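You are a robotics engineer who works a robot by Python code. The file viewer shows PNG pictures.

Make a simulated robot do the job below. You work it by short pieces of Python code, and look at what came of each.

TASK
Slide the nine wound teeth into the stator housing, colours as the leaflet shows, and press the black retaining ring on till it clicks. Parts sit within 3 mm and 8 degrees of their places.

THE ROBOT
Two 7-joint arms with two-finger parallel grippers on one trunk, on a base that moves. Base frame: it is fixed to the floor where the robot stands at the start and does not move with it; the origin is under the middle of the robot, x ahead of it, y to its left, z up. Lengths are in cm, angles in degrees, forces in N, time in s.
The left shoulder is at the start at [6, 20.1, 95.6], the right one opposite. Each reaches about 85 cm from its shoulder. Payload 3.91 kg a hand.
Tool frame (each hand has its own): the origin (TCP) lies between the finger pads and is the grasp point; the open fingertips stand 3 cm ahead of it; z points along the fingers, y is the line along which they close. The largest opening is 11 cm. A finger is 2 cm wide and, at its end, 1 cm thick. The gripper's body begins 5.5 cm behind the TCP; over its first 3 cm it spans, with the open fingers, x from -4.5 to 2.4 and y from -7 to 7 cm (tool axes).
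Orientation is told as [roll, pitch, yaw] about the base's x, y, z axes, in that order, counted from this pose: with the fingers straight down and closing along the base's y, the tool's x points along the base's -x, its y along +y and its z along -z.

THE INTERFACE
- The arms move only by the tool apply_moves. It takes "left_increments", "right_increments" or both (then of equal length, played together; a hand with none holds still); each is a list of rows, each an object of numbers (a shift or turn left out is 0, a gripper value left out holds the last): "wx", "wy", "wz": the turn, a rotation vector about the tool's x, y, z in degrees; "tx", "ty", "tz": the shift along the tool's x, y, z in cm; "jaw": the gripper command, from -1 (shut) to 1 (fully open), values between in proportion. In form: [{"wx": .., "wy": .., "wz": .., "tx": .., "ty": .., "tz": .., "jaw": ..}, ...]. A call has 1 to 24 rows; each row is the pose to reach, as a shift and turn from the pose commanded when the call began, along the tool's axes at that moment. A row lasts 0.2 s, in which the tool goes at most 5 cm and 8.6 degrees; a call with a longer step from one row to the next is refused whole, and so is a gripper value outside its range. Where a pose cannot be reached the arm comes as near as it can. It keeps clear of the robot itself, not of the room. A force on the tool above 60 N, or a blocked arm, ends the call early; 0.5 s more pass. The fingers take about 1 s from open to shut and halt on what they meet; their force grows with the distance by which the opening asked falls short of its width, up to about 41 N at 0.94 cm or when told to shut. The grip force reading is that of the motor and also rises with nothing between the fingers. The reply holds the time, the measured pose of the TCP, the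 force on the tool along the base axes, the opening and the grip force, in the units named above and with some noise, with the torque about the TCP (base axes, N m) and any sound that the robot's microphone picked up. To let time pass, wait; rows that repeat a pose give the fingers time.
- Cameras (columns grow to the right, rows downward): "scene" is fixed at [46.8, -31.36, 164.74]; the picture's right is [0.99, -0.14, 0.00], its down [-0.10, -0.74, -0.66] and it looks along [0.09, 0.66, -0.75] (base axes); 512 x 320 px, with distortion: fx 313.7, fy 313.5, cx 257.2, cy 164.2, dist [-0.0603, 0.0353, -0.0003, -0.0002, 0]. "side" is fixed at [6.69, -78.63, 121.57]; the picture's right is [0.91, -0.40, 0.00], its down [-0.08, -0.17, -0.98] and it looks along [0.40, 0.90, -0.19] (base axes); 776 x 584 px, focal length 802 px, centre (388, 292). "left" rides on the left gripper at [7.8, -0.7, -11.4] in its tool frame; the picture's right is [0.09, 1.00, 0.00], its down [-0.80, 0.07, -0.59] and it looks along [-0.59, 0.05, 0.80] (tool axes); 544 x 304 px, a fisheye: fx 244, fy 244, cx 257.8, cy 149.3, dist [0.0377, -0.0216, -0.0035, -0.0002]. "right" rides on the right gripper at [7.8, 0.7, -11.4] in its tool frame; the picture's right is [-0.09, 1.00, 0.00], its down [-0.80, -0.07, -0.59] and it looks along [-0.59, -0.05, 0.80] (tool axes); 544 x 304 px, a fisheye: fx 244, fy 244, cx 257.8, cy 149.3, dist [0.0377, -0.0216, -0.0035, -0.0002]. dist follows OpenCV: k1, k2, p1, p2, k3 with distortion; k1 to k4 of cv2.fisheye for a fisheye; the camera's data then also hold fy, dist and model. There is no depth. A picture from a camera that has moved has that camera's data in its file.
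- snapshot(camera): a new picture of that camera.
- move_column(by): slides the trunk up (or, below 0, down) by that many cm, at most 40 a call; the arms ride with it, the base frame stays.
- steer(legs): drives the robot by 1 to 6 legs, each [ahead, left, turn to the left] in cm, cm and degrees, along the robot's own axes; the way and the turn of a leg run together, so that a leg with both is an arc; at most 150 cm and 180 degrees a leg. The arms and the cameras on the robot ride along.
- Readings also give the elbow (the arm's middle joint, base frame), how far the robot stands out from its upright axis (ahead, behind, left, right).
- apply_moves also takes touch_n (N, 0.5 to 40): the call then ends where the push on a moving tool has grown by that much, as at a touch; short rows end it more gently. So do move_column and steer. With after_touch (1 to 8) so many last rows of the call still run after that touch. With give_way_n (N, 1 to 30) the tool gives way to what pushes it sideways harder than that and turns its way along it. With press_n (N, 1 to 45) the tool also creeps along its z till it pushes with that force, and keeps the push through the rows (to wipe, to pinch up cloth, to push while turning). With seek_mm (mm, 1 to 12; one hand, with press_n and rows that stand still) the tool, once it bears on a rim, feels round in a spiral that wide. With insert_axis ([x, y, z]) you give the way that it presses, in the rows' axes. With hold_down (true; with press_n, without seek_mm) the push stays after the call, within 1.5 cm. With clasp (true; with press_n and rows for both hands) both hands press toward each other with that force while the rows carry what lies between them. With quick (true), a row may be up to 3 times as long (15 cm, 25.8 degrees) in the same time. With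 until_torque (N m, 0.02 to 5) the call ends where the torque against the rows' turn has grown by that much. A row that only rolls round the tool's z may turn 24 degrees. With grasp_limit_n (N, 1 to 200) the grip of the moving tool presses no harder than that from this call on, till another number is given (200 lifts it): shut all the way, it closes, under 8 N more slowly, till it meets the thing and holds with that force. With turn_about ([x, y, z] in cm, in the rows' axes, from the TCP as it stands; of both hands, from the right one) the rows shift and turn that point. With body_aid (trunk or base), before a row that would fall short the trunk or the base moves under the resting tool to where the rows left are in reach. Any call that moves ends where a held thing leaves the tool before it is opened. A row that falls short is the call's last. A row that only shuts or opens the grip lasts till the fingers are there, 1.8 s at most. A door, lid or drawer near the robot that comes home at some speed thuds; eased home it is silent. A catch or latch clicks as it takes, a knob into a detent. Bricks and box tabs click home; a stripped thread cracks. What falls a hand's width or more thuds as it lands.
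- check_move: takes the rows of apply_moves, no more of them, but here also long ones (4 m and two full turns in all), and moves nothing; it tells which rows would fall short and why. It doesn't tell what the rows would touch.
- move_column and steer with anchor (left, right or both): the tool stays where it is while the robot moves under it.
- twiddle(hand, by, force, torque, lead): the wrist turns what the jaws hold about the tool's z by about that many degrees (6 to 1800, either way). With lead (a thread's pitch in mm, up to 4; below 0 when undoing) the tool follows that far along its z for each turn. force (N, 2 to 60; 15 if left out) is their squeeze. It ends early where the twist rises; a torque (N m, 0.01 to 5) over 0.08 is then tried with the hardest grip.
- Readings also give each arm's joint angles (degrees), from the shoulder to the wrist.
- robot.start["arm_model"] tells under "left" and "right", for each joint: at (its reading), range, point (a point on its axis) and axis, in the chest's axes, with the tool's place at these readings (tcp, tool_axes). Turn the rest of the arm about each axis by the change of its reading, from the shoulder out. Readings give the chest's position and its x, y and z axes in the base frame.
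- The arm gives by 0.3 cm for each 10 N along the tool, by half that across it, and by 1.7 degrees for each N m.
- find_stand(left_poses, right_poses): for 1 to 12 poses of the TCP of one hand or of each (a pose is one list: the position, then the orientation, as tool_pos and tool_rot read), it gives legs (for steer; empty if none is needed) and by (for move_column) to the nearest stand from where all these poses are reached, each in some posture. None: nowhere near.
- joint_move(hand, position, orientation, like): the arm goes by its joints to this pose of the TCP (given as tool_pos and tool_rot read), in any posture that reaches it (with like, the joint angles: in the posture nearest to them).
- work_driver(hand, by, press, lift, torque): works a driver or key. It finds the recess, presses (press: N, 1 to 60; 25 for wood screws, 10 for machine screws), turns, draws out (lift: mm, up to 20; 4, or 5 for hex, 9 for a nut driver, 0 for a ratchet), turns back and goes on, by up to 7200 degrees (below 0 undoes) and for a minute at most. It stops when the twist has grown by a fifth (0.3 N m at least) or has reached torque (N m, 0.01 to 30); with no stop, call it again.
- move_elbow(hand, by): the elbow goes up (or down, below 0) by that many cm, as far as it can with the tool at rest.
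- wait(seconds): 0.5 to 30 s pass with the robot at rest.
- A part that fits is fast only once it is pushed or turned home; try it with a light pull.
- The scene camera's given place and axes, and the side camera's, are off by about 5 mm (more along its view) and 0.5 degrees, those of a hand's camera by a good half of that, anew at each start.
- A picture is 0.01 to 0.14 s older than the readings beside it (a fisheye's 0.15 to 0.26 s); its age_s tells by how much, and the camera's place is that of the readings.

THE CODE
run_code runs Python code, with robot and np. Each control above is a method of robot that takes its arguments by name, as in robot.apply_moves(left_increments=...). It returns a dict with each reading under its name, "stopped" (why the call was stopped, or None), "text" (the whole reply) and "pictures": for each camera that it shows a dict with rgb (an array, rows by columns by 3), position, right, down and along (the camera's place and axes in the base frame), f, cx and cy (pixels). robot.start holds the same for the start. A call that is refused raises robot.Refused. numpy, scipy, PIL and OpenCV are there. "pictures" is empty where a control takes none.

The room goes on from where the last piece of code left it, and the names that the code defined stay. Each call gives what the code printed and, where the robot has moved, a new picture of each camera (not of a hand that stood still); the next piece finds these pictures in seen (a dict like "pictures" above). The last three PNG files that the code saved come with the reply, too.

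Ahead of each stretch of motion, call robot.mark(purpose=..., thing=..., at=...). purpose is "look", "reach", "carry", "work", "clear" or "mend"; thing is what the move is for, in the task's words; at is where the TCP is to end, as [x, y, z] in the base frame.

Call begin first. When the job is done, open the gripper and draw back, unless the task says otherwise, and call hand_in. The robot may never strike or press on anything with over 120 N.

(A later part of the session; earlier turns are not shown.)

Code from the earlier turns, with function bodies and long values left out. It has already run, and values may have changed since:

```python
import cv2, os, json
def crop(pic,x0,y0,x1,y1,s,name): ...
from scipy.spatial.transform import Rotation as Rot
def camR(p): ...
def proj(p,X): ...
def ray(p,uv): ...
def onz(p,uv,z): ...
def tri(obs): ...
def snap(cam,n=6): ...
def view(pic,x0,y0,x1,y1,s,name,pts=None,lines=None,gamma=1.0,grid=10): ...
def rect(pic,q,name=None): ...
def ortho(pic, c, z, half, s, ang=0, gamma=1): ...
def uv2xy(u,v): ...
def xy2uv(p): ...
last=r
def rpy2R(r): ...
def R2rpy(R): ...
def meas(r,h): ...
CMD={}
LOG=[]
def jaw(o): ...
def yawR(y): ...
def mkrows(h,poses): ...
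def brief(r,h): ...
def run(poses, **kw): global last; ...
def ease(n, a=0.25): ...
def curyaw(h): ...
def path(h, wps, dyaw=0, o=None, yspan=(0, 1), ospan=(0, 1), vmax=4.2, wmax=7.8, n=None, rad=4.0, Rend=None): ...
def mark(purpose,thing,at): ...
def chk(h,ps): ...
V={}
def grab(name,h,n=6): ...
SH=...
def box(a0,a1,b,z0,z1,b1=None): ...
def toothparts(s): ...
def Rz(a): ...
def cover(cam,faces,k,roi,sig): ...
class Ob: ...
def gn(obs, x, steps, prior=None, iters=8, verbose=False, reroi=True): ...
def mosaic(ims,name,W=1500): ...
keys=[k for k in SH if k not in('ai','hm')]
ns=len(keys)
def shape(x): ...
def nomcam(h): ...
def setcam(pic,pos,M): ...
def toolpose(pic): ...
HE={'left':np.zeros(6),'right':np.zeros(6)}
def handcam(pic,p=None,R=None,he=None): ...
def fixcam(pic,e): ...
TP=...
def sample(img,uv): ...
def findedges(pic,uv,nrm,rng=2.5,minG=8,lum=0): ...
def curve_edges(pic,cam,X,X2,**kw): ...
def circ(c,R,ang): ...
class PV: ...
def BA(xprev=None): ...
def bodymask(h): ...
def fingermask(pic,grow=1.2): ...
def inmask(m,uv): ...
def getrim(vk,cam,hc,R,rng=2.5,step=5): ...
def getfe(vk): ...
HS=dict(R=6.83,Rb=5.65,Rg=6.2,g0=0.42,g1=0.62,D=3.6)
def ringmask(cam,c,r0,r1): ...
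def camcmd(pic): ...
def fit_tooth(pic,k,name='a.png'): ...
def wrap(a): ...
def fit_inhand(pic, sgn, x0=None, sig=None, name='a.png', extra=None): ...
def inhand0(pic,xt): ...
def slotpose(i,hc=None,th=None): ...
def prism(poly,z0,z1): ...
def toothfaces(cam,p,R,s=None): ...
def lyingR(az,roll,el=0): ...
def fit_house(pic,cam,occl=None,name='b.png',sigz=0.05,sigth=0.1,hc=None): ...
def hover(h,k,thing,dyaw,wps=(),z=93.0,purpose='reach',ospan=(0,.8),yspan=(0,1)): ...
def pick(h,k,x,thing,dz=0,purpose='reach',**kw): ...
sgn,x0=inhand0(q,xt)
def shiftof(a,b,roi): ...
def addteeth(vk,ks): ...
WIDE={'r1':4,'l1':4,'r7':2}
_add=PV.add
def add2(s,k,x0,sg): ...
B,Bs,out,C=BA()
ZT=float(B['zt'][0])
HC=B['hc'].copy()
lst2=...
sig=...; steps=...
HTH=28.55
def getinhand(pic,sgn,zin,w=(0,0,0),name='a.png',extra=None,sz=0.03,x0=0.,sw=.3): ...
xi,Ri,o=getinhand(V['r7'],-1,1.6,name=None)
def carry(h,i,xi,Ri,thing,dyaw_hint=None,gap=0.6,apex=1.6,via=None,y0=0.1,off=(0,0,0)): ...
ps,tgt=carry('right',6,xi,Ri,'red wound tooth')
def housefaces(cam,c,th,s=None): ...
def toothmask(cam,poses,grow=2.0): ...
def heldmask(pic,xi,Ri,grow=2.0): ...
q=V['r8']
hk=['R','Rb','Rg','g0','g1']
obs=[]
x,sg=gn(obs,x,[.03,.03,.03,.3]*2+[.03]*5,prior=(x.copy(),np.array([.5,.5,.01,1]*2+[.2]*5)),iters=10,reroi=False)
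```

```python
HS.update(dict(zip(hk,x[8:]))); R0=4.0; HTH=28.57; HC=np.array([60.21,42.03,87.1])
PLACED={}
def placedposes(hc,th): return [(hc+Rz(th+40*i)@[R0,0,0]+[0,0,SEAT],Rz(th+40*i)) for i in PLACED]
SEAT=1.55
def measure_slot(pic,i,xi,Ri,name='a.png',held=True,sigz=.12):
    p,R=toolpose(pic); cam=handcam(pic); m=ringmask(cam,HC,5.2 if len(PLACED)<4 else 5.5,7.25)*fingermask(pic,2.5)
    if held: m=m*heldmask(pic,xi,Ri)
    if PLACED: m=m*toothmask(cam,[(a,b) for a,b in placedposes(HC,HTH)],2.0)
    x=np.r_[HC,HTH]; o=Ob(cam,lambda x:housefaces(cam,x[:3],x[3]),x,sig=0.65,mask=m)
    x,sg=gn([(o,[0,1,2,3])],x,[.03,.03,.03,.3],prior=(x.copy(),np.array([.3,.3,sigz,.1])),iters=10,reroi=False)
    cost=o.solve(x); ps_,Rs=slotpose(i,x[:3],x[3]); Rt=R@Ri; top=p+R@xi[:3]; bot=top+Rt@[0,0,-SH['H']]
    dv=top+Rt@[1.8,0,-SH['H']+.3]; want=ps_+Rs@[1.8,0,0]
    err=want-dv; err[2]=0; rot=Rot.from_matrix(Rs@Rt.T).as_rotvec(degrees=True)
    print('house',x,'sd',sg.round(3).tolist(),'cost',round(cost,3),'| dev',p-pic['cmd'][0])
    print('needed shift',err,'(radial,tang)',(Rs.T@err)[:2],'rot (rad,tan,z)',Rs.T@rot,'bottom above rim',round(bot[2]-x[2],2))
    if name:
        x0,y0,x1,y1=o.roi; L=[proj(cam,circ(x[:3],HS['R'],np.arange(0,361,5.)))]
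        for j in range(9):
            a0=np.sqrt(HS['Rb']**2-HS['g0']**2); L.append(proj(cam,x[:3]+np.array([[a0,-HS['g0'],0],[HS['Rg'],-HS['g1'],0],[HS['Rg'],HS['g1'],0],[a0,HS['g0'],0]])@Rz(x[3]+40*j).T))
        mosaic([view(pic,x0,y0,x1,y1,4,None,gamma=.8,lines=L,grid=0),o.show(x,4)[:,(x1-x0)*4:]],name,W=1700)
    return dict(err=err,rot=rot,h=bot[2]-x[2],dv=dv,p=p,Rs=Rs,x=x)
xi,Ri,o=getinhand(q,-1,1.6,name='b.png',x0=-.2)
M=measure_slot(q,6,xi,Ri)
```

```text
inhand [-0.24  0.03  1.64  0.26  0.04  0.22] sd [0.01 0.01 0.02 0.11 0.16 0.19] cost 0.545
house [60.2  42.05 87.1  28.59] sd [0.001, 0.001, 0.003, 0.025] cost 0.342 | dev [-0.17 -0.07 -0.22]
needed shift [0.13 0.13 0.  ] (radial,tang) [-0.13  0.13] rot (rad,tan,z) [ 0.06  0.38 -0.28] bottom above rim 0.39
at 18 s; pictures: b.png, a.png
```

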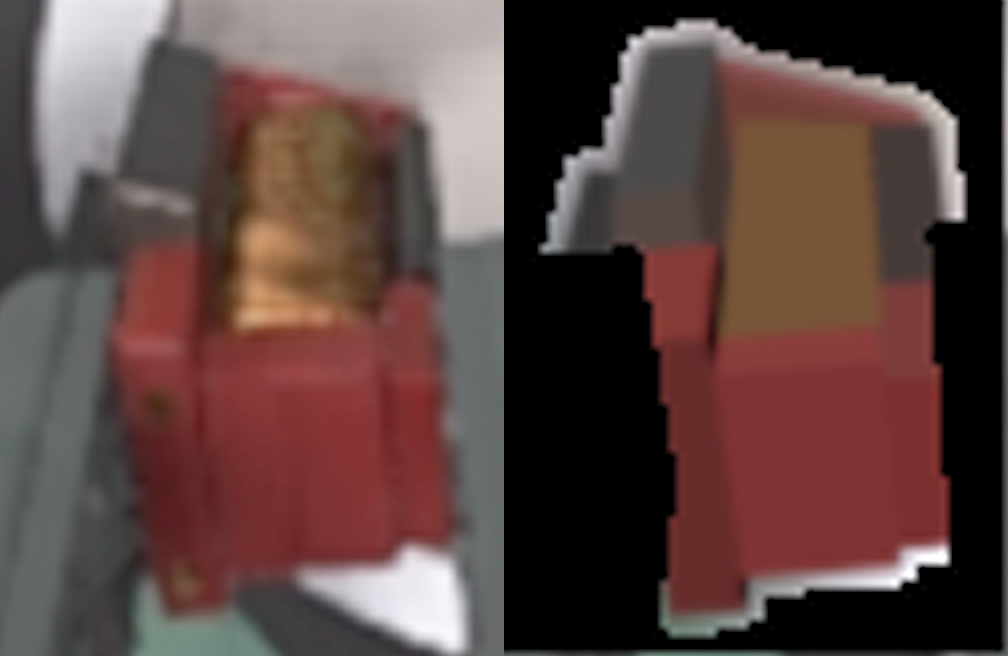

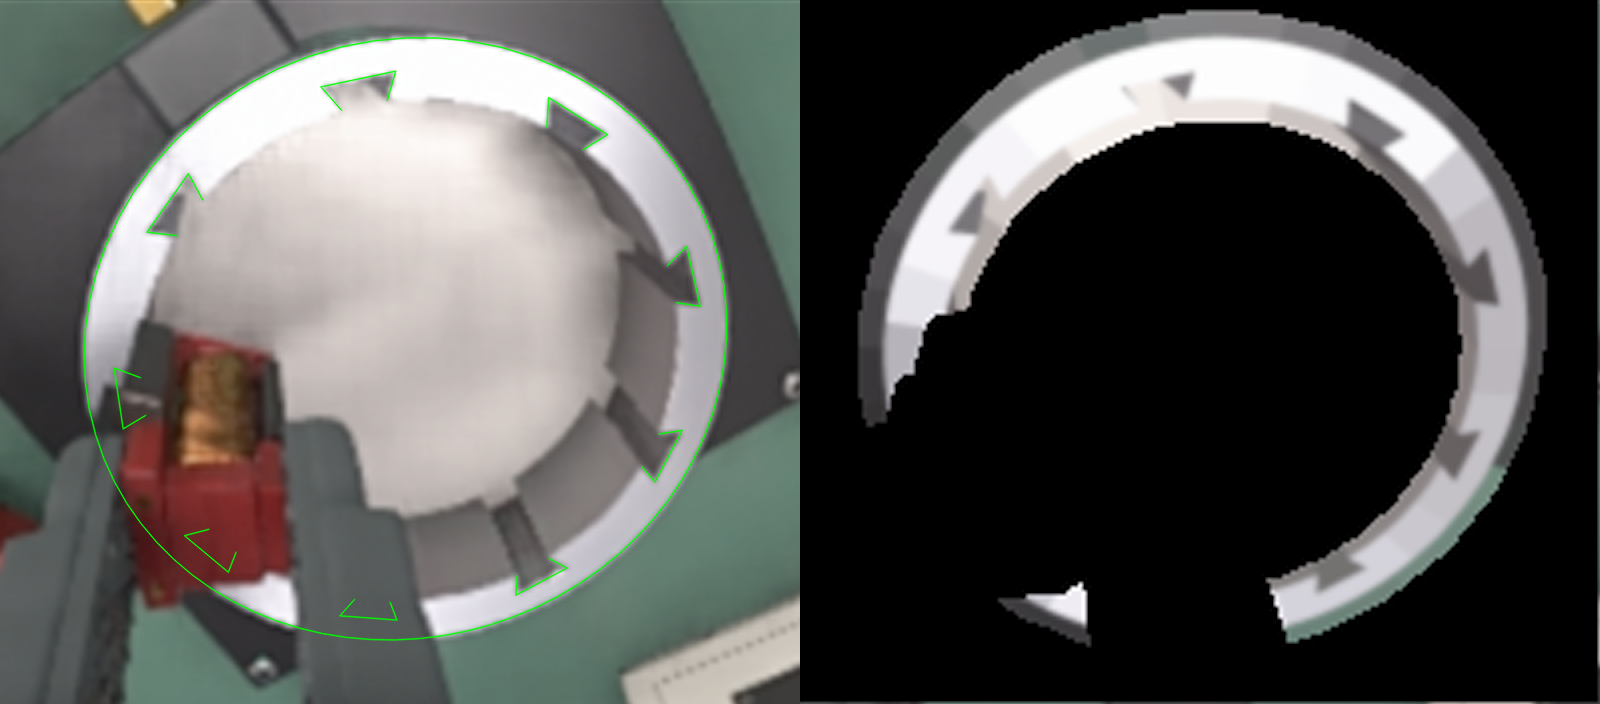

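```python
def slide(h,M,thing,depth=4.1,touch=8,step=0.45):
    c=CMD[h]; dR=Rot.from_rotvec(M['rot'],degrees=True).as_matrix(); Rn=dR@c['R']
    lever=M['dv']-M['p']; sh=M['err']-(dR@lever-lever); sh[2]=0
    tot=M['h']+depth; first=max(0.1,min(M['h'],0.45)); zs=[first]+list(np.linspace(first,tot,int(np.ceil((tot-first)/step))+1)[1:])
    ps=[(c['p']+sh-[0,0,z],Rn,0.0) for z in zs]
    mark('carry',thing,ps[-1][0]); r=run({h:ps},touch_n=touch)
    print('planned end',ps[-1][0]); M['line']=(ps[-1][0].copy(),Rn); return r
r=slide('right',M,'red wound tooth'); print(r['text'].split('chest axes')[1])
q=grab('r9','right'); view(q,190,20,400,190,7,'b.png',gamma=.8)
xi2,Ri2,o=getinhand(q,-1,1.6,name=None,x0=-.2,sw=1.5)
M2=measure_slot(q,6,xi2,Ri2)
```

```text
t 20.7 right pos [59.86, 38.03, 90.38] rot [0.3, 0.1, -1.4] F [0.5, 0.4, 0.7] Tq [-0.02, -0.02, 0.0] open 2.31 grip 41.0 J [-20.9, 32.3, 12.6, 98.4, -26.4, 63.5, 76.9] stopped None
{"right joints allow a turn about the tool's z of": [170.0, -280.0]}
   meas-cmd [-0.18 -0.06  0.17] [-0.08  0.17  0.04]
planned end [60.04 38.09 90.21]
: [[0.8782, 0.4782, -0.0013], [-0.4782, 0.8782, -0.0009], [0.0007, 0.0014, 1.0]]
inhand [-0.19  0.01  1.58 -0.07 -0.14  0.05] sd [0.01 0.01 0.02 0.13 0.19 0.19] cost 0.455
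house [60.19 41.99 86.88 28.49] sd [0.001, 0.001, 0.003, 0.023] cost 0.486 | dev [-0.15 -0.05  0.16]
needed shift [-0.   -0.08  0.  ] (radial,tang) [ 0.08 -0.  ] rot (rad,tan,z) [-0.09 -0.33 -0.03] bottom above rim -3.45
at 21 s; pictures: scene, right, side, b.png, a.png
```

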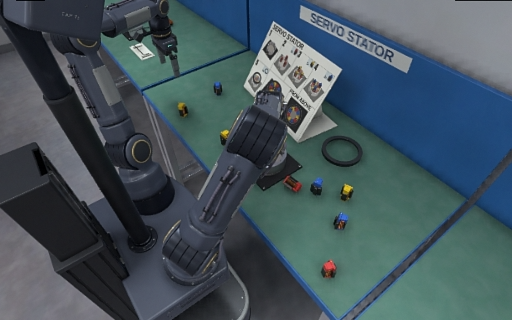

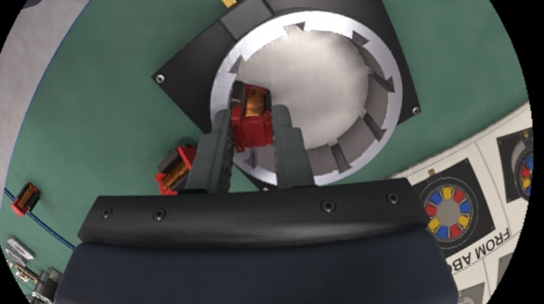

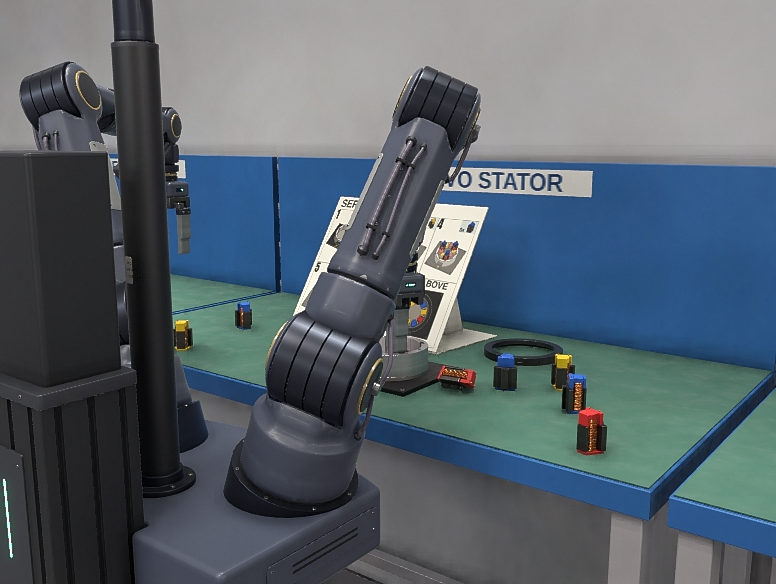

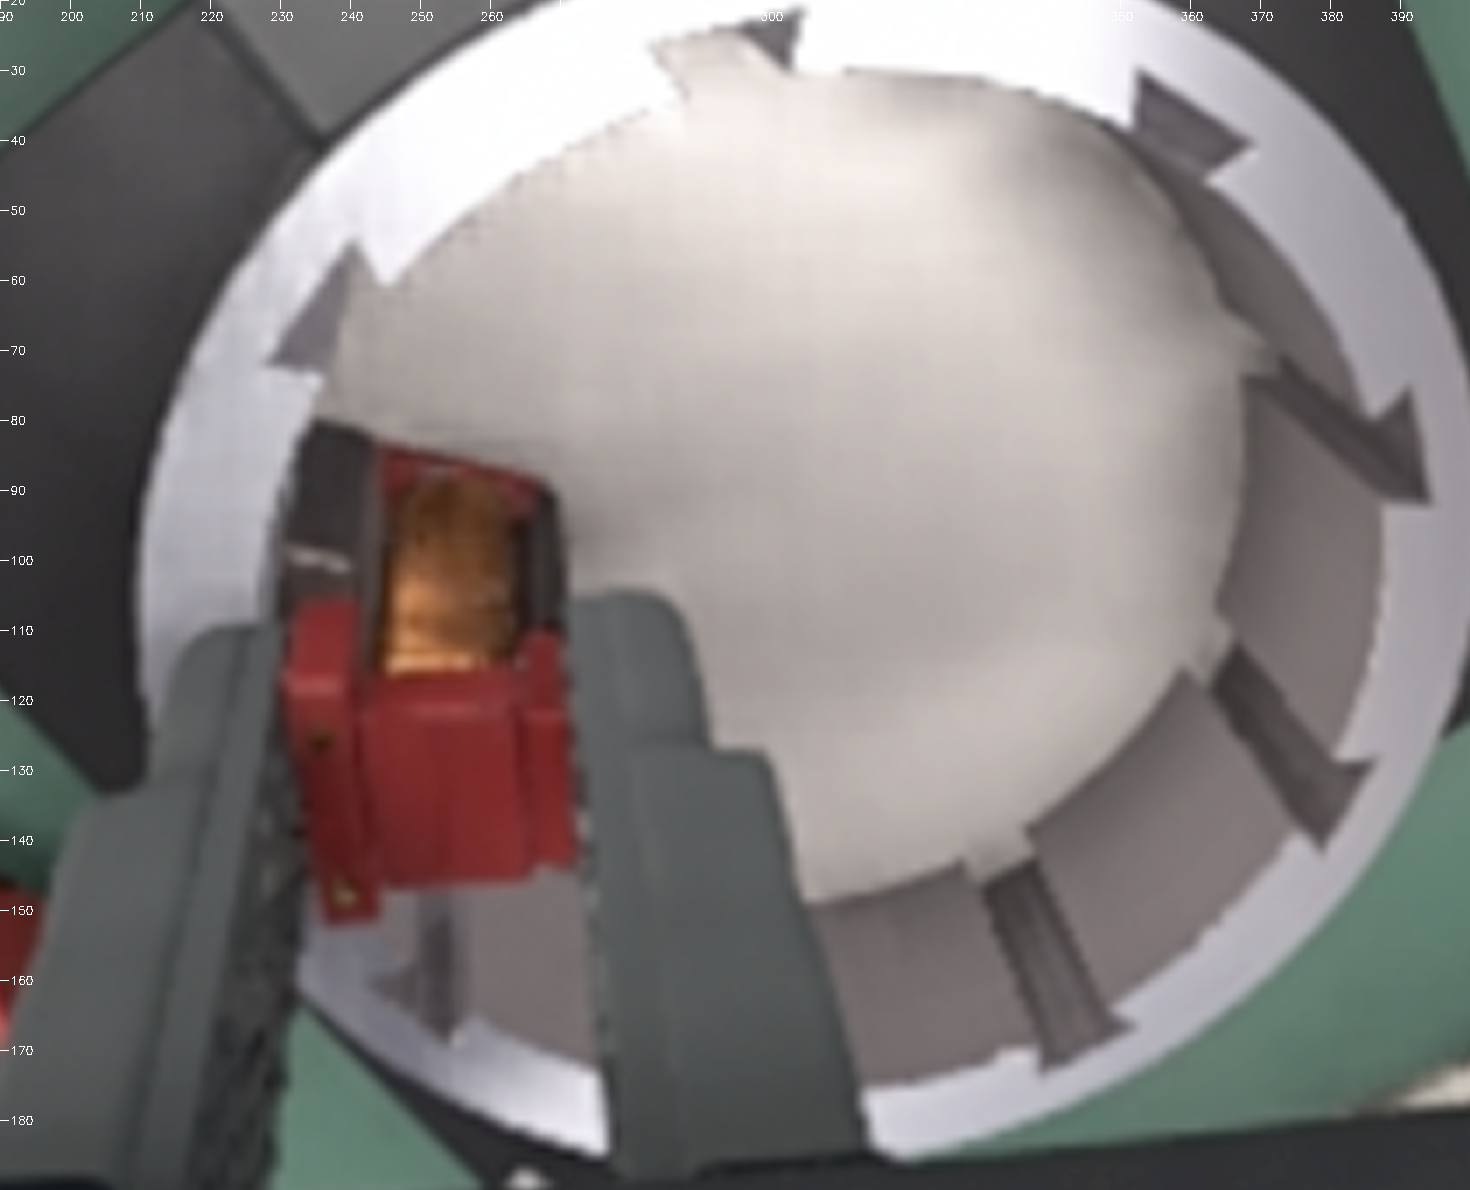

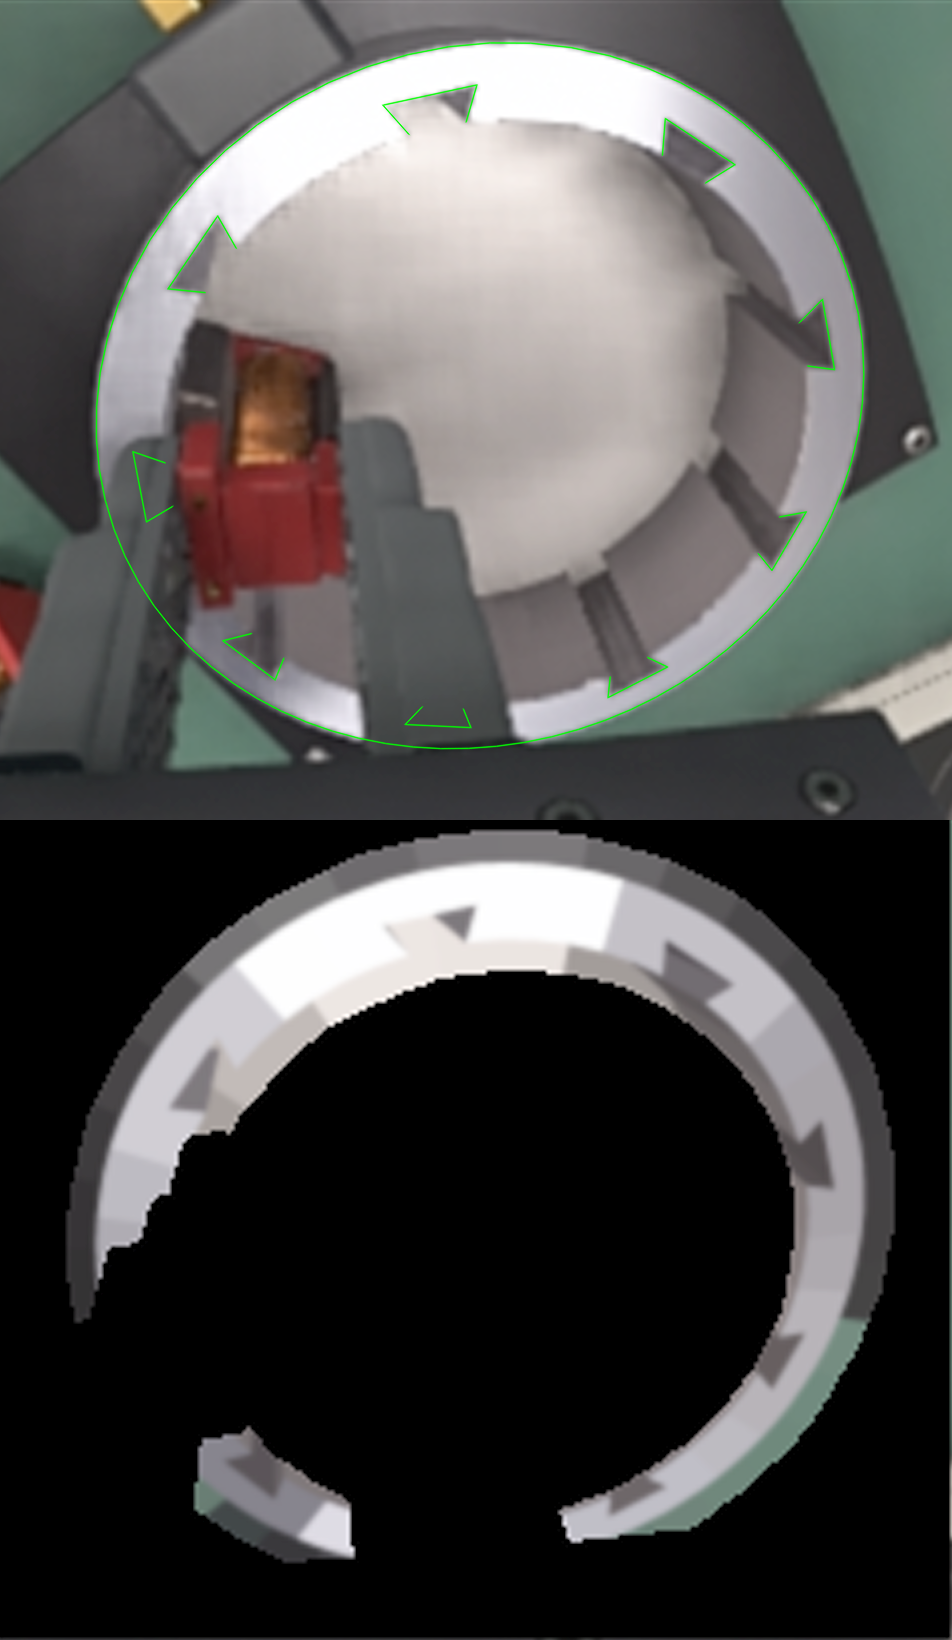

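```python
c=CMD['right']; ps=[(c['p']-[0,0,z],c['R'],0.0) for z in(.2,.4,.6,.7)]
mark('work','red wound tooth',ps[-1][0]); r=run({'right':ps},touch_n=8); print(r['text'].split('chest axes')[1])
q=grab('r10','right'); view(q,190,20,400,190,7,'b.png',gamma=.8)
xi2,Ri2,o=getinhand(q,-1,1.6,name=None,x0=-.2,sw=1.5); print(shiftof(V['r9'],V['r10'],(232,112,272,155)))
M2=measure_slot(q,6,xi2,Ri2,name=None); print(toolpose(q)[0])
```

```text
t 21.8 right pos [59.87, 38.03, 90.39] rot [0.3, 0.1, -1.5] F [-0.7, -0.3, -0.6] Tq [0.01, 0.01, -0.02] open 2.31 grip 41.5 J [-20.9, 32.3, 12.5, 98.3, -26.3, 63.6, 76.8] stopped stopped in row 3 (right hand): the force on the tool changed by as much as was asked; the commanded pose now lies on the row's line, as far along as the tool got
{"right joints allow a turn about the tool's z of": [170.0, -280.0], 'stopped in row 3 (right hand)': "the force on the tool changed by as much as was asked; the commanded pose now lies on the row's line, as far along as the tool got"}
   meas-cmd [0. 0. 0.] [0. 0. 0.]
: [[0.8782, 0.4782, -0.0014], [-0.4782, 0.8782, -0.0009], [0.0008, 0.0014, 1.0]]
stopped in row 3 (right hand): the force on the tool changed by as much as was asked; the commanded pose now lies on the row's line, as far along as the tool got
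inhand [-0.2   0.01  1.57 -0.02 -0.06  0.  ] sd [0.01 0.01 0.02 0.12 0.2  0.2 ] cost 0.447
(array([0.03, 0.02]), 0.9980942358870837)
house [60.19 41.98 87.21 28.46] sd [0.001, 0.001, 0.003, 0.023] cost 0.493 | dev [ 0.03  0.   -0.01]
needed shift [-0.01 -0.09  0.  ] (radial,tang) [ 0.09 -0.01] rot (rad,tan,z) [ 0.05 -0.27 -0.03] bottom above rim -3.77
[59.9  38.03 90.38]
at 22 s; pictures: scene, side, b.png
```

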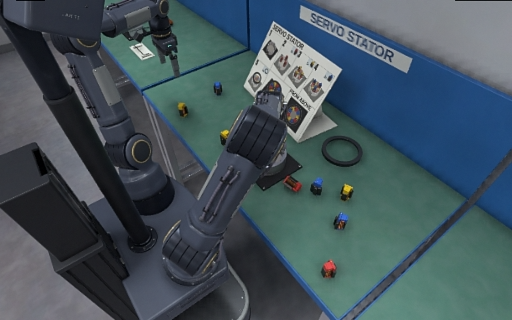

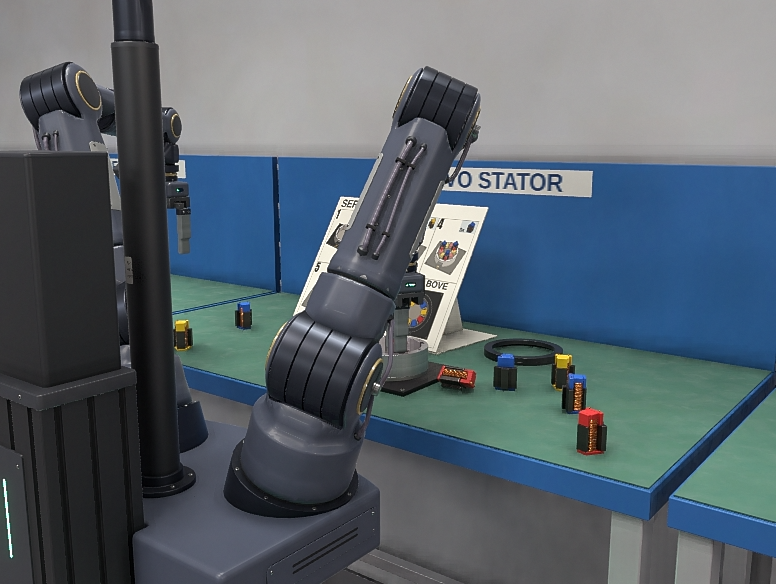

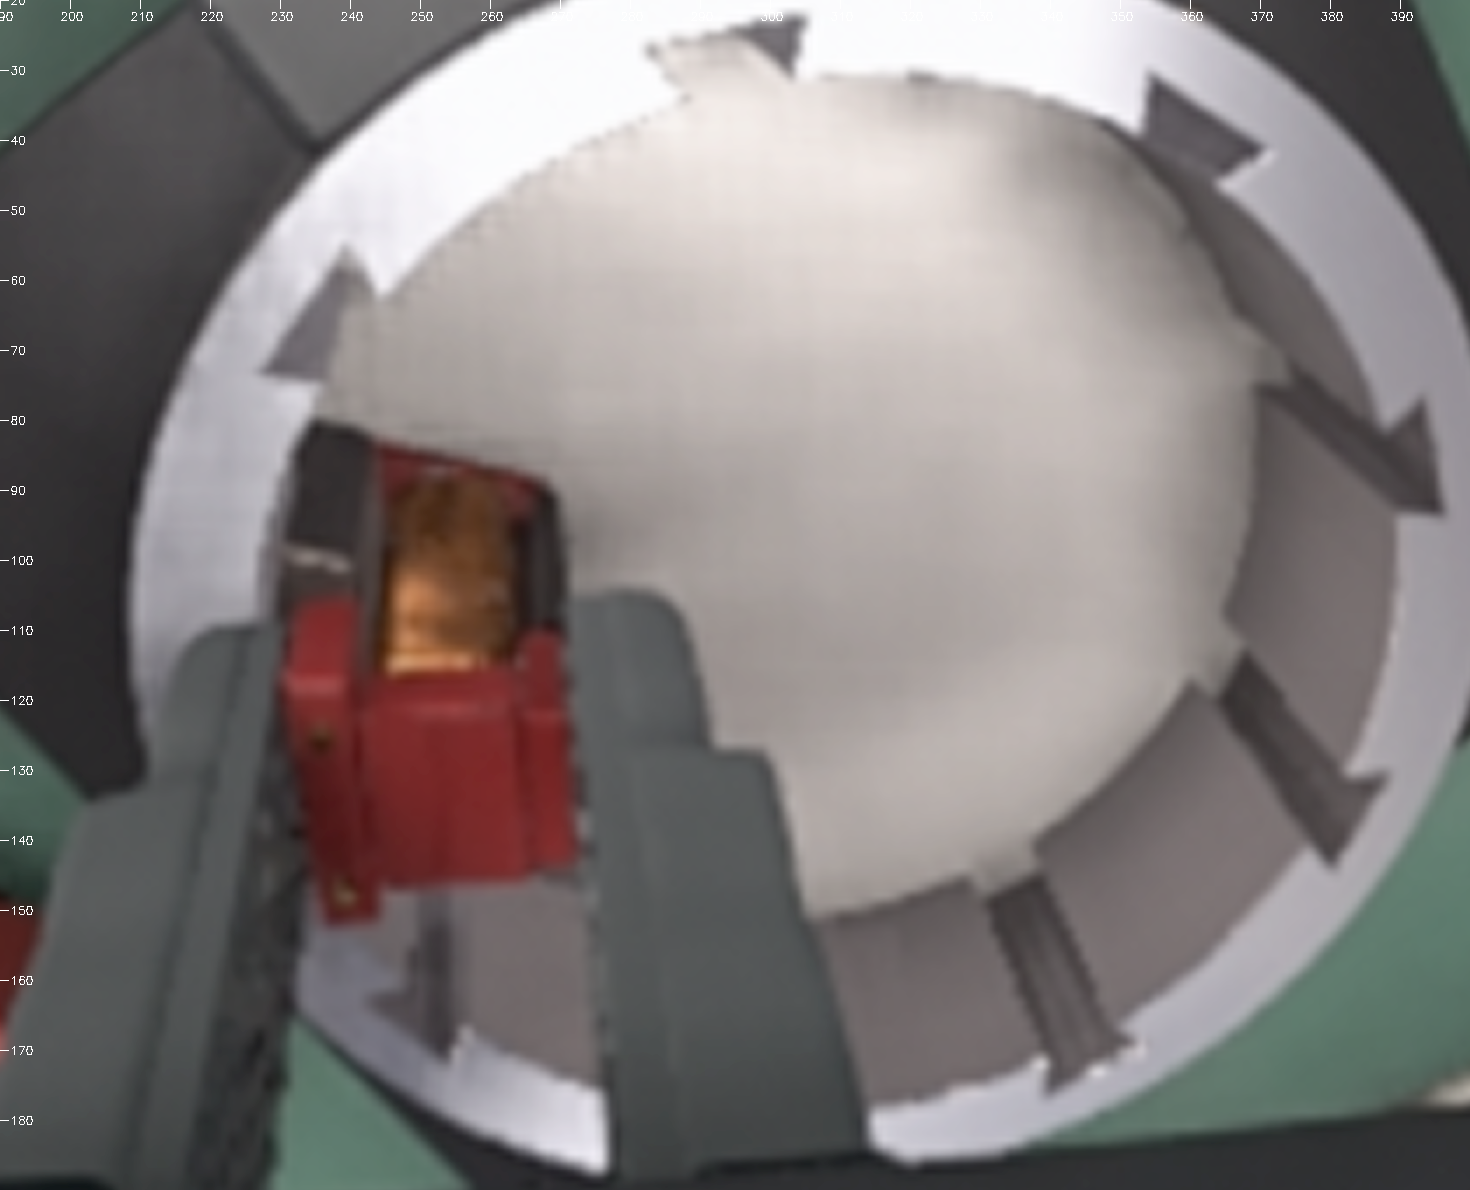

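```python
CMD['right']['p']=np.array([60.04,38.09,90.36]); CMD['right']['R']=M['line'][1]
def run(poses,**kw):
    global last
    args={h+'_increments':mkrows(h,ps) for h,ps in poses.items()}
    r=robot.apply_moves(**args,**kw); last=r
    for h,ps in poses.items():
        if r['stopped'] is None and not any(k in kw for k in('press_n','give_way_n')):
            CMD[h]['p']=np.array(ps[-1][0],float); CMD[h]['R']=ps[-1][1]
        elif r['stopped'] and "row's line" in r['stopped'] and not any(k in kw for k in('press_n','give_way_n')):
            n=int(r['stopped'].split('row ')[1].split()[0].strip(':')); p,R=meas(r,h)
            a=np.array(ps[n-2][0]) if n>1 else CMD[h]['p']; b=np.array(ps[n-1][0]); u=(b-a)/max(1e-6,np.linalg.norm(b-a))
            CMD[h]['p']=a+u*((p-a)@u); CMD[h]['R']=ps[n-1][1]
        else:
            p,R=meas(r,h); CMD[h]['p']=p; CMD[h]['R']=R
        for q in ps:
            if q[2] is not None: CMD[h]['o']=q[2]
        print('t',r['time'],h,'pos',r[h+'_tool_pos'],'rot',r[h+'_tool_rot'],'F',r[h+'_wrist_force'],'Tq',r[h+'_wrist_torque'],'open',r[h+'_opening'],'grip',r[h+'_grip_force'],'J',r[h+'_joint angles'])
        print('   meas-cmd',meas(r,h)[0]-CMD[h]['p'],Rot.from_matrix(meas(r,h)[1]@CMD[h]['R'].T).as_rotvec(degrees=True))
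    ex=r['text'].split('chest axes')[1].split('\n')[1:]
    if ex: print('   ',ex)
    known=set(robot.start)|{'text'}
    ex={k:r[k] for k in r if k not in known and 'joints allow' not in k and not k.startswith('stopped')}
    if ex: print('   ',ex)
    LOG.append((r['text'],{h:(CMD[h]['p'].copy(),CMD[h]['R'].copy()) for h in CMD}))
    return r
def soft(ps):
    # glide into the last pose, so that the picture taken there is not an old one
    (p0,R0_,o0),(p1,R1,o1)=ps[-2],ps[-1]
    Rm=Rot.from_rotvec(0.9*Rot.from_matrix(R1@R0_.T).as_rotvec()).as_matrix()@R0_
    return ps[:-1]+[(p0+(p1-p0)*0.9,Rm,o1),(p1,R1,o1)]
# housing size and floor depth from the still picture
q=V['r10']; cam=handcam(q); hk=['R','Rb','Rg','g0','g1']; m=ringmask(cam,HC,5.2,7.25)*fingermask(q,2.5)*heldmask(q,xi2,Ri2)
x=np.r_[HC[:2],87.13,HTH,[HS[k] for k in hk]]; o=Ob(cam,lambda x:housefaces(cam,x[:3],x[3],dict(HS,**dict(zip(hk,x[4:])))),x,sig=.65,mask=m)
x,sg=gn([(o,list(range(9)))],x,[.03,.03,.03,.3]+[.03]*5,prior=(x.copy(),np.array([.5,.5,.001,1]+[.2]*5)),iters=10,reroi=False); print(x)
HS.update(dict(zip(hk,x[4:]))); HC=np.array([60.2,42.02,87.13]); HTH=28.52; SEAT=1.62
ang=np.arange(30,100,3.); best=[]
for D in np.arange(3.3,4.4,.05):
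    uv=proj(cam,circ(x[:3]-[0,0,D],HS['Rb'],ang)); uv2=proj(cam,circ(x[:3]-[0,0,D+.1],HS['Rb'],ang)); best.append((round(float((sample(q['rgb'],uv2)-sample(q['rgb'],uv)).mean()),1),round(D+.05,2)))
print('floor depth',max(best))
PLACED[6]='red2'
def release_to(h,k,thing_old,thing,dyaw,z=93.0,rise=3.2,wps=(),yspan=(0.1,1),purpose='reach'):
    c=CMD[h]; p0=c['p'].copy(); mark('clear',thing_old,p0+[0,0,rise])
    r=run({h:[(p0,c['R'],3.3)]})
    if r[h+'_opening']<2.9: print('not open'); return r
    tgt=np.array([TP[k][0],TP[k][1],z]); u=tgt-p0; u[2]=0; u/=np.linalg.norm(u)
    ps=soft(path(h,[p0+[0,0,rise+1.0]]+list(wps)+[tgt-u*1.0+[0,0,1.5],tgt],dyaw=dyaw,o=4.4,ospan=(.12,.6),yspan=yspan,rad=4)); print(len(ps),chk(h,ps[:24]))
    mark(purpose,thing,tgt); return run({h:ps})
r=release_to('right','red3','red wound tooth','red wound tooth',TP['red3'][2]+90-curyaw('right'))
q=grab('r11','right'); xt=fit_tooth(q,'red3')
```

```text
[60.24 41.99 87.13 28.43  6.82  5.68  6.18  0.42  0.69]
floor depth (15.4, np.float64(3.8))
t 22.5 right pos [59.98, 38.17, 90.37] rot [0.2, 0.1, -1.5] F [0.0, 0.1, 0.8] Tq [0.05, -0.03, 0.0] open 3.36 grip 0.0 J [-20.9, 32.4, 12.5, 98.2, -26.3, 63.6, 76.8]
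   meas-cmd [-0.06  0.08  0.01] [-0.18  0.17 -0.06]
    {'left_mean force': [-0.07, -0.21, -0.22], 'right_mean force': [-0.31, -0.41, 0.38]}
21 every row is in reach
t 26.8 right pos [69.65, -0.09, 92.95] rot [-0.1, 0.0, 102.0] F [0.4, -0.1, -0.2] Tq [0.01, 0.03, 0.01] open 4.33 grip 0.2 J [23.0, 0.5, -4.9, 107.7, -19.7, 63.5, -93.7]
   meas-cmd [-0.06 -0.03 -0.05] [ 0.02 -0.1  -0.04]
tooth red3 [69.69 -0.22 87.27 11.11] prior [69.71 -0.06 12.04] cost 0.45 tool meas-cmd [ 0.01 -0.03 -0.1 ]
at 27 s; pictures: scene, right, side, a.png
```

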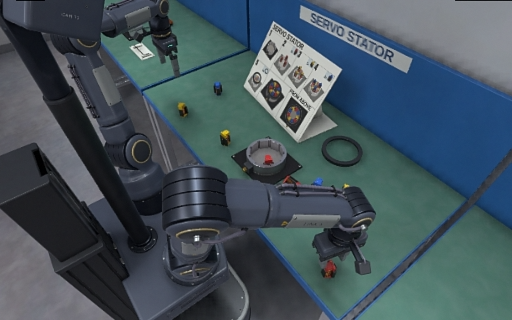

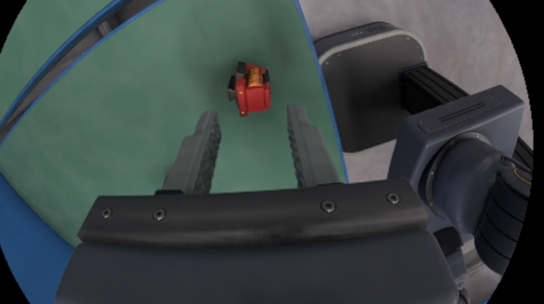

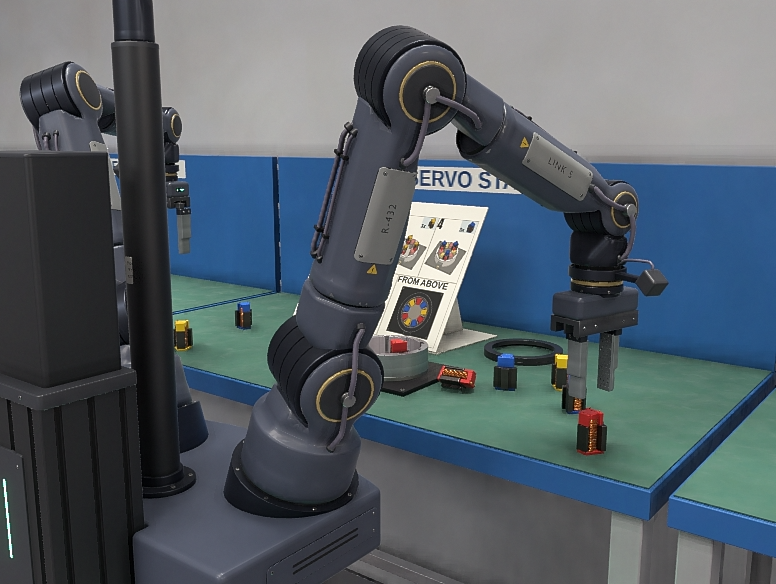

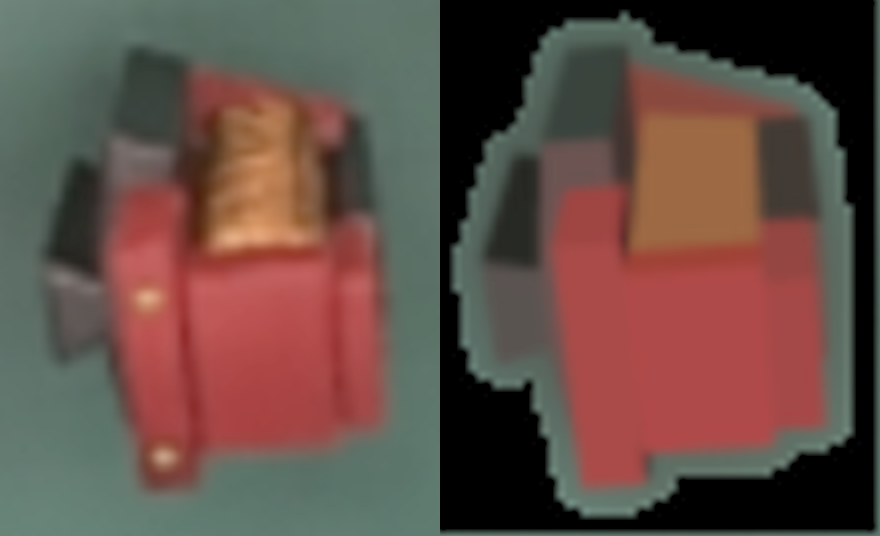

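```python
def carry(h,i,xi,Ri,dyaw_hint=None,gap=0.8,apex=None,via=None,y0=0.1,off=(0,0,0)):
    apex=(1.5 if not PLACED else 2.7) if apex is None else apex
    ps_,Rs=slotpose(i); top=ps_+[0,0,gap+SH['H']]; Rt=Rs@Ri.T; yaw=R2rpy(Rt)[2]; Rt=yawR(yaw)
    tgt=top-Rt@xi[:3]+np.array(off); dy=wrap(yaw-curyaw(h))
    if dyaw_hint is not None: dy+=360*round((dyaw_hint-dy)/360)
    p0=CMD[h]['p']; zt=tgt[2]+apex; d=tgt-p0; d[2]=0; u=d/np.linalg.norm(d)
    w1=np.r_[p0[:2]+u[:2]*0.5,zt]; w2=np.r_[tgt[:2],zt]
    ps=soft(path(h,[w1]+(via or [])+[w2,tgt],dyaw=dy,yspan=(y0,0.93),rad=4.5,vmax=3.8))
    ps=[(p,R,0.0) for p,R,o in ps]
    print('rows',len(ps),'dyaw',round(dy,1),'target',tgt,chk(h,ps[:24]))
    return ps,tgt
def clearance(ps,xi,Ri,i):
    # least gap between the carried tooth and the caps already in the housing, as the arm passes along the rows
    P=[(CMD_h['p'],CMD_h['R'])]+[(p,R) for p,R,o in ps]; worst=9
    for (p0,Ra),(p1,Rb) in zip(P[:-1],P[1:]):
        for t in np.linspace(0,1,6):
            p=p0+(p1-p0)*t; top=p+Rb@xi[:3]; zb=top[2]-SH['H']; d=np.linalg.norm(top[:2]-HC[:2]); tg=slotpose(i)[0]; off=np.linalg.norm(top[:2]-tg[:2])
            if d<9.5 and off>0.35: worst=min(worst,zb-(HC[2]+(SEAT+.15 if PLACED else 0)))
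    return worst
NV=[12]
def nm(h): NV[0]+=1; return h[0]+str(NV[0])
def grip_and_carry(h,k,xt,i,thing,dyaw_hint=None,dz=0.,purpose='reach',**kw):
    global sgn,xi,Ri,M,q,CMD_h,zin,qg
    r=pick(h,k,xt,thing,dz=dz,purpose=purpose)
    if r['stopped'] or not 2.15<r[h+'_opening']<2.5: print('grip not as expected'); return
    qg=q=grab(nm(h),h); sgn,x0=inhand0(q,xt); zin=0.7*toolpose(q)[0][2]+0.3*CMD[h]['p'][2]-ZT
    xi,Ri,o=getinhand(q,sgn,zin,w=x0[3:],name='c.png',sz=.02)
    if abs(xi[0])>0.5 or abs(xi[1])>.15: print('tooth off centre'); return
    ps,tgt=carry(h,i,xi,Ri,dyaw_hint,**kw); CMD_h=CMD[h]; cl=clearance(ps,xi,Ri,i); print('clearance',round(cl,2))
    if cl<0.3 or len(ps)>24: print('path too low or long'); return
    mark('carry',thing,tgt); r=run({h:ps})
    if r['stopped']: return
    q=grab(nm(h),h); print('slip px',shiftof(qg,q,(240,110,275,150))[0] if k[0]!='b' else '')
    xj,Rj,o=fit_inhand(q,sgn,xi,sig=[.05,.03,.01,.1,.2,.2],name='b.png')
    xi=(xi+xj)/2; Ri=Rot.from_matrix([Ri,Rj]).mean().as_matrix()
    M=measure_slot(q,i,xi,Ri)
R0=3.98
grip_and_carry('right','red3',xt,0,'red wound tooth')
```

```text
t 29.1 right pos [69.59, -0.54, 89.06] rot [-0.2, 0.1, 101.0] F [0.4, 1.1, 1.2] Tq [0.06, -0.02, 0.01] open 2.36 grip 41.1 J [24.5, 3.8, -6.5, 111.5, -20.3, 55.7, -93.2]
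   meas-cmd [-0.1  -0.32  0.1 ] [-0.06 -0.22 -0.11]
inhand [-0.38  0.01  1.68  0.    0.   -0.15] sd [0.01 0.01 0.02 0.14 0.18 0.22] cost 0.426
rows 20 dyaw 17.3 target [63.88 43.59 94.97] every row is in reach
clearance 0.95
t 33.4 right pos [63.79, 43.67, 95.13] rot [0.1, 0.1, 118.4] F [-0.1, -0.1, -2.4] Tq [0.02, -0.01, 0.0] open 2.35 grip 41.1 J [-18.6, 40.7, 20.6, 77.7, -30.1, 78.1, -43.8]
   meas-cmd [-0.09  0.08  0.16] [-0.14  0.04  0.03]
slip px [0.11 0.96]
inhand [-0.39  0.    1.68  0.11 -0.02 -0.32] sd [0.01 0.01 0.01 0.08 0.12 0.15] cost 0.509
house [60.3  42.1  87.1  28.37] sd [0.002, 0.001, 0.005, 0.027] cost 0.416 | dev [-0.04  0.11  0.15]
needed shift [ 0.16 -0.05  0.  ] (radial,tang) [ 0.12 -0.12] rot (rad,tan,z) [ 0.05 -0.08 -0.31] bottom above rim 0.98
at 33 s; pictures: scene, right, side, c.png, b.png, a.png
```

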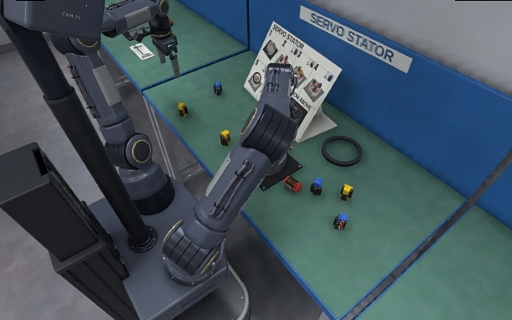

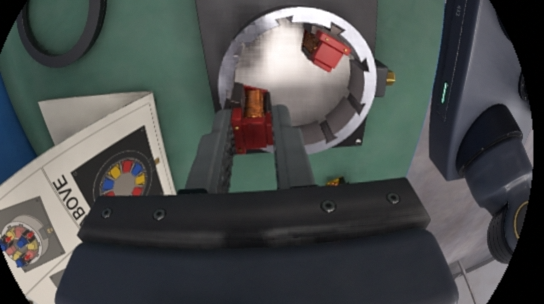

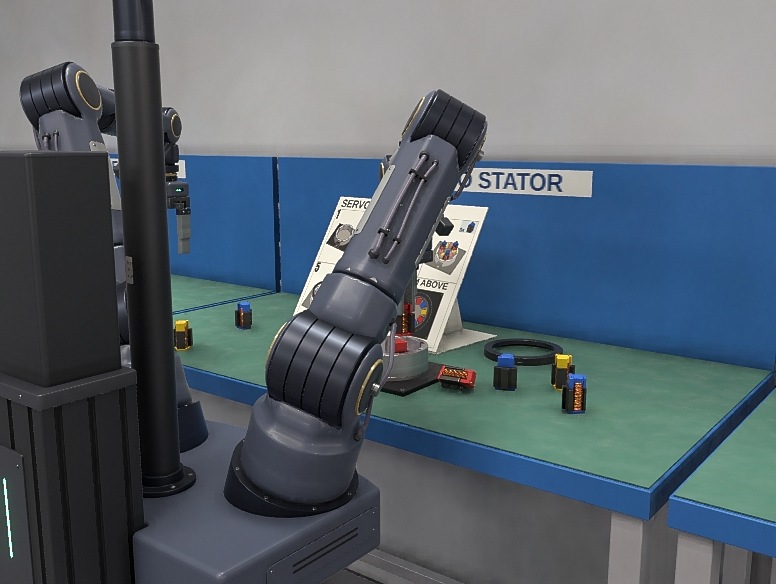

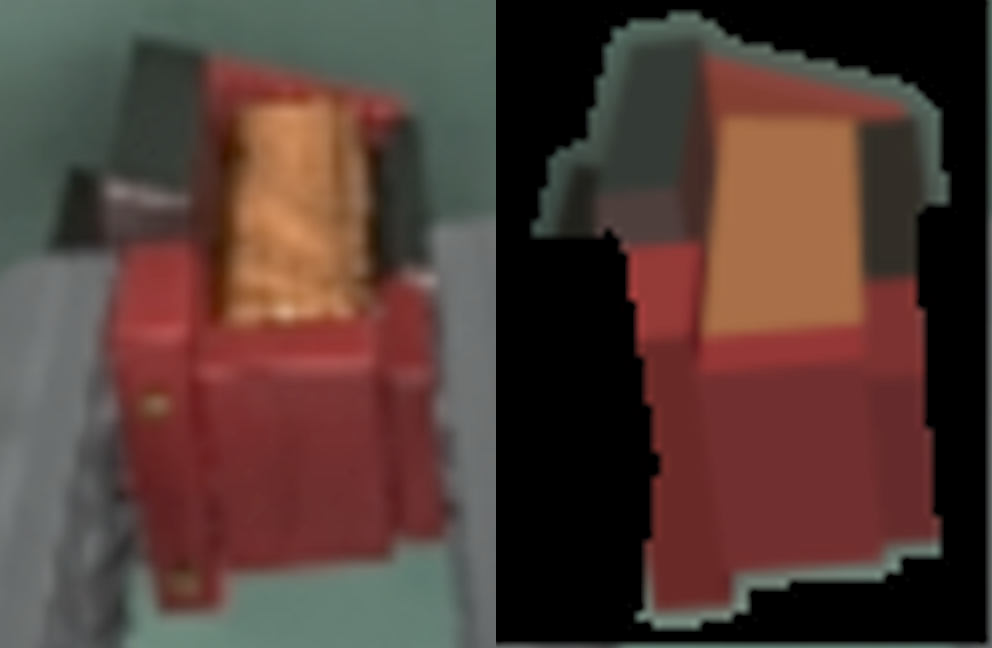

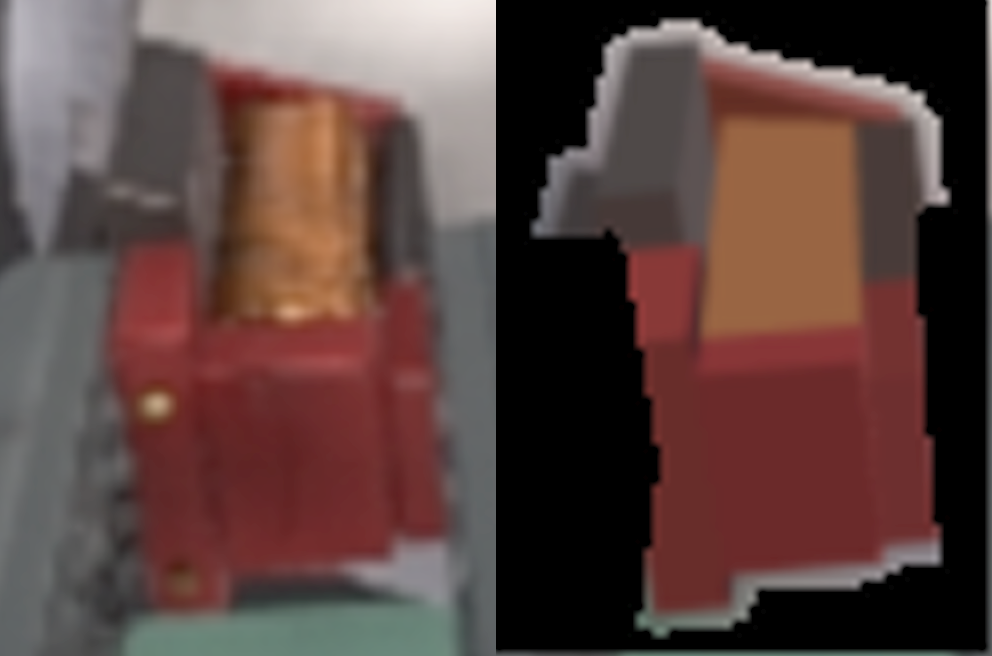

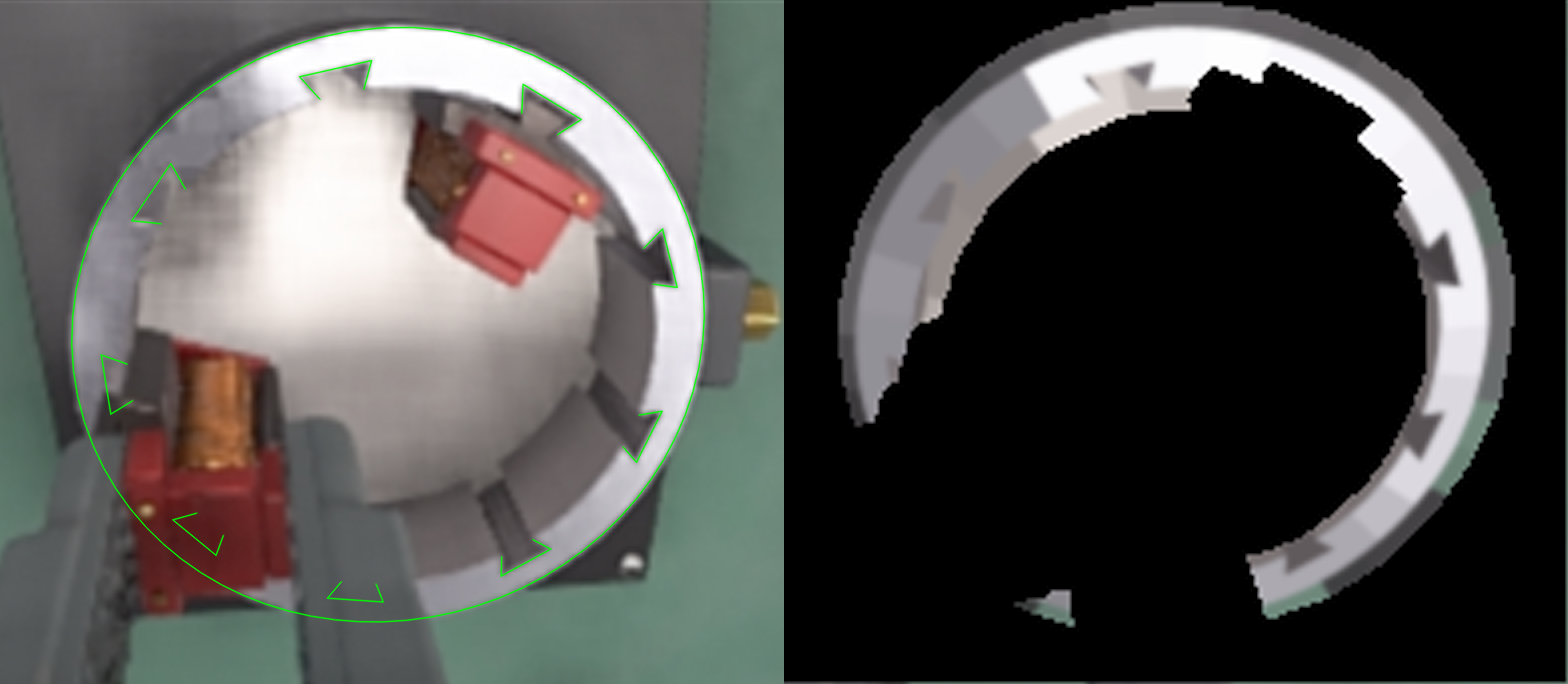

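```python
def slide(h,M,thing,depth=4.45,touch=7,step=0.45):
    c=CMD[h]; dR=Rot.from_rotvec(M['rot'],degrees=True).as_matrix(); Rn=dR@c['R']
    lever=M['dv']-M['p']; sh=M['err']-(dR@lever-lever); sh[2]=0
    tot=M['h']+depth; first=max(0.1,min(M['h']*.6,0.4)); zs=[first]+list(np.linspace(first,tot,int(np.ceil((tot-first)/step))+1)[1:])
    ps=[(c['p']+sh-[0,0,z],Rn,0.0) for z in zs]
    mark('carry',thing,c['p']+sh-[0,0,M['h']+3.8]); r=run({h:ps},touch_n=touch); return r
def seated(h,i):
    global q,M2
    q=grab(nm(h),h); xj,Rj,o=fit_inhand(q,sgn,xi,sig=[.1,.05,.03,.3,1,.3],name=None)
    M2=measure_slot(q,i,xj,Rj); print('kinematic depth',round(HC[2]-(toolpose(q)[0][2]-xi[2]-SH['H']),2))
r=slide('right',M,'red wound tooth'); seated('right',0)
```

```text
t 35.1 right pos [63.87, 43.34, 93.56] rot [-0.1, -0.1, 118.0] F [-0.4, 1.1, -1.2] Tq [0.08, 0.04, 0.04] open 2.35 grip 41.1 J [-17.9, 41.2, 20.1, 79.4, -30.4, 75.5, -43.3]
   meas-cmd [-0.16 -0.21  0.  ] [ 0.05  0.01 -0.06]
    ["stopped in row 6 (right hand): the force on the tool changed by as much as was asked; the commanded pose now lies on the row's line, as far along as the tool got"]
inhand [-0.36  0.03  1.66  0.41 -0.07 -0.31] sd [0.02 0.01 0.02 0.16 0.2  0.21] cost 0.466
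house [60.18 41.98 87.02 28.52] sd [0.002, 0.001, 0.004, 0.026] cost 0.422 | dev [-0.11 -0.06  0.  ]
needed shift [-0.07  0.04  0.  ] (radial,tang) [-0.04  0.07] rot (rad,tan,z) [-0.24  0.45  0.14] bottom above rim -0.48
kinematic depth 0.61
at 35 s; pictures: scene, right, side, a.png
```

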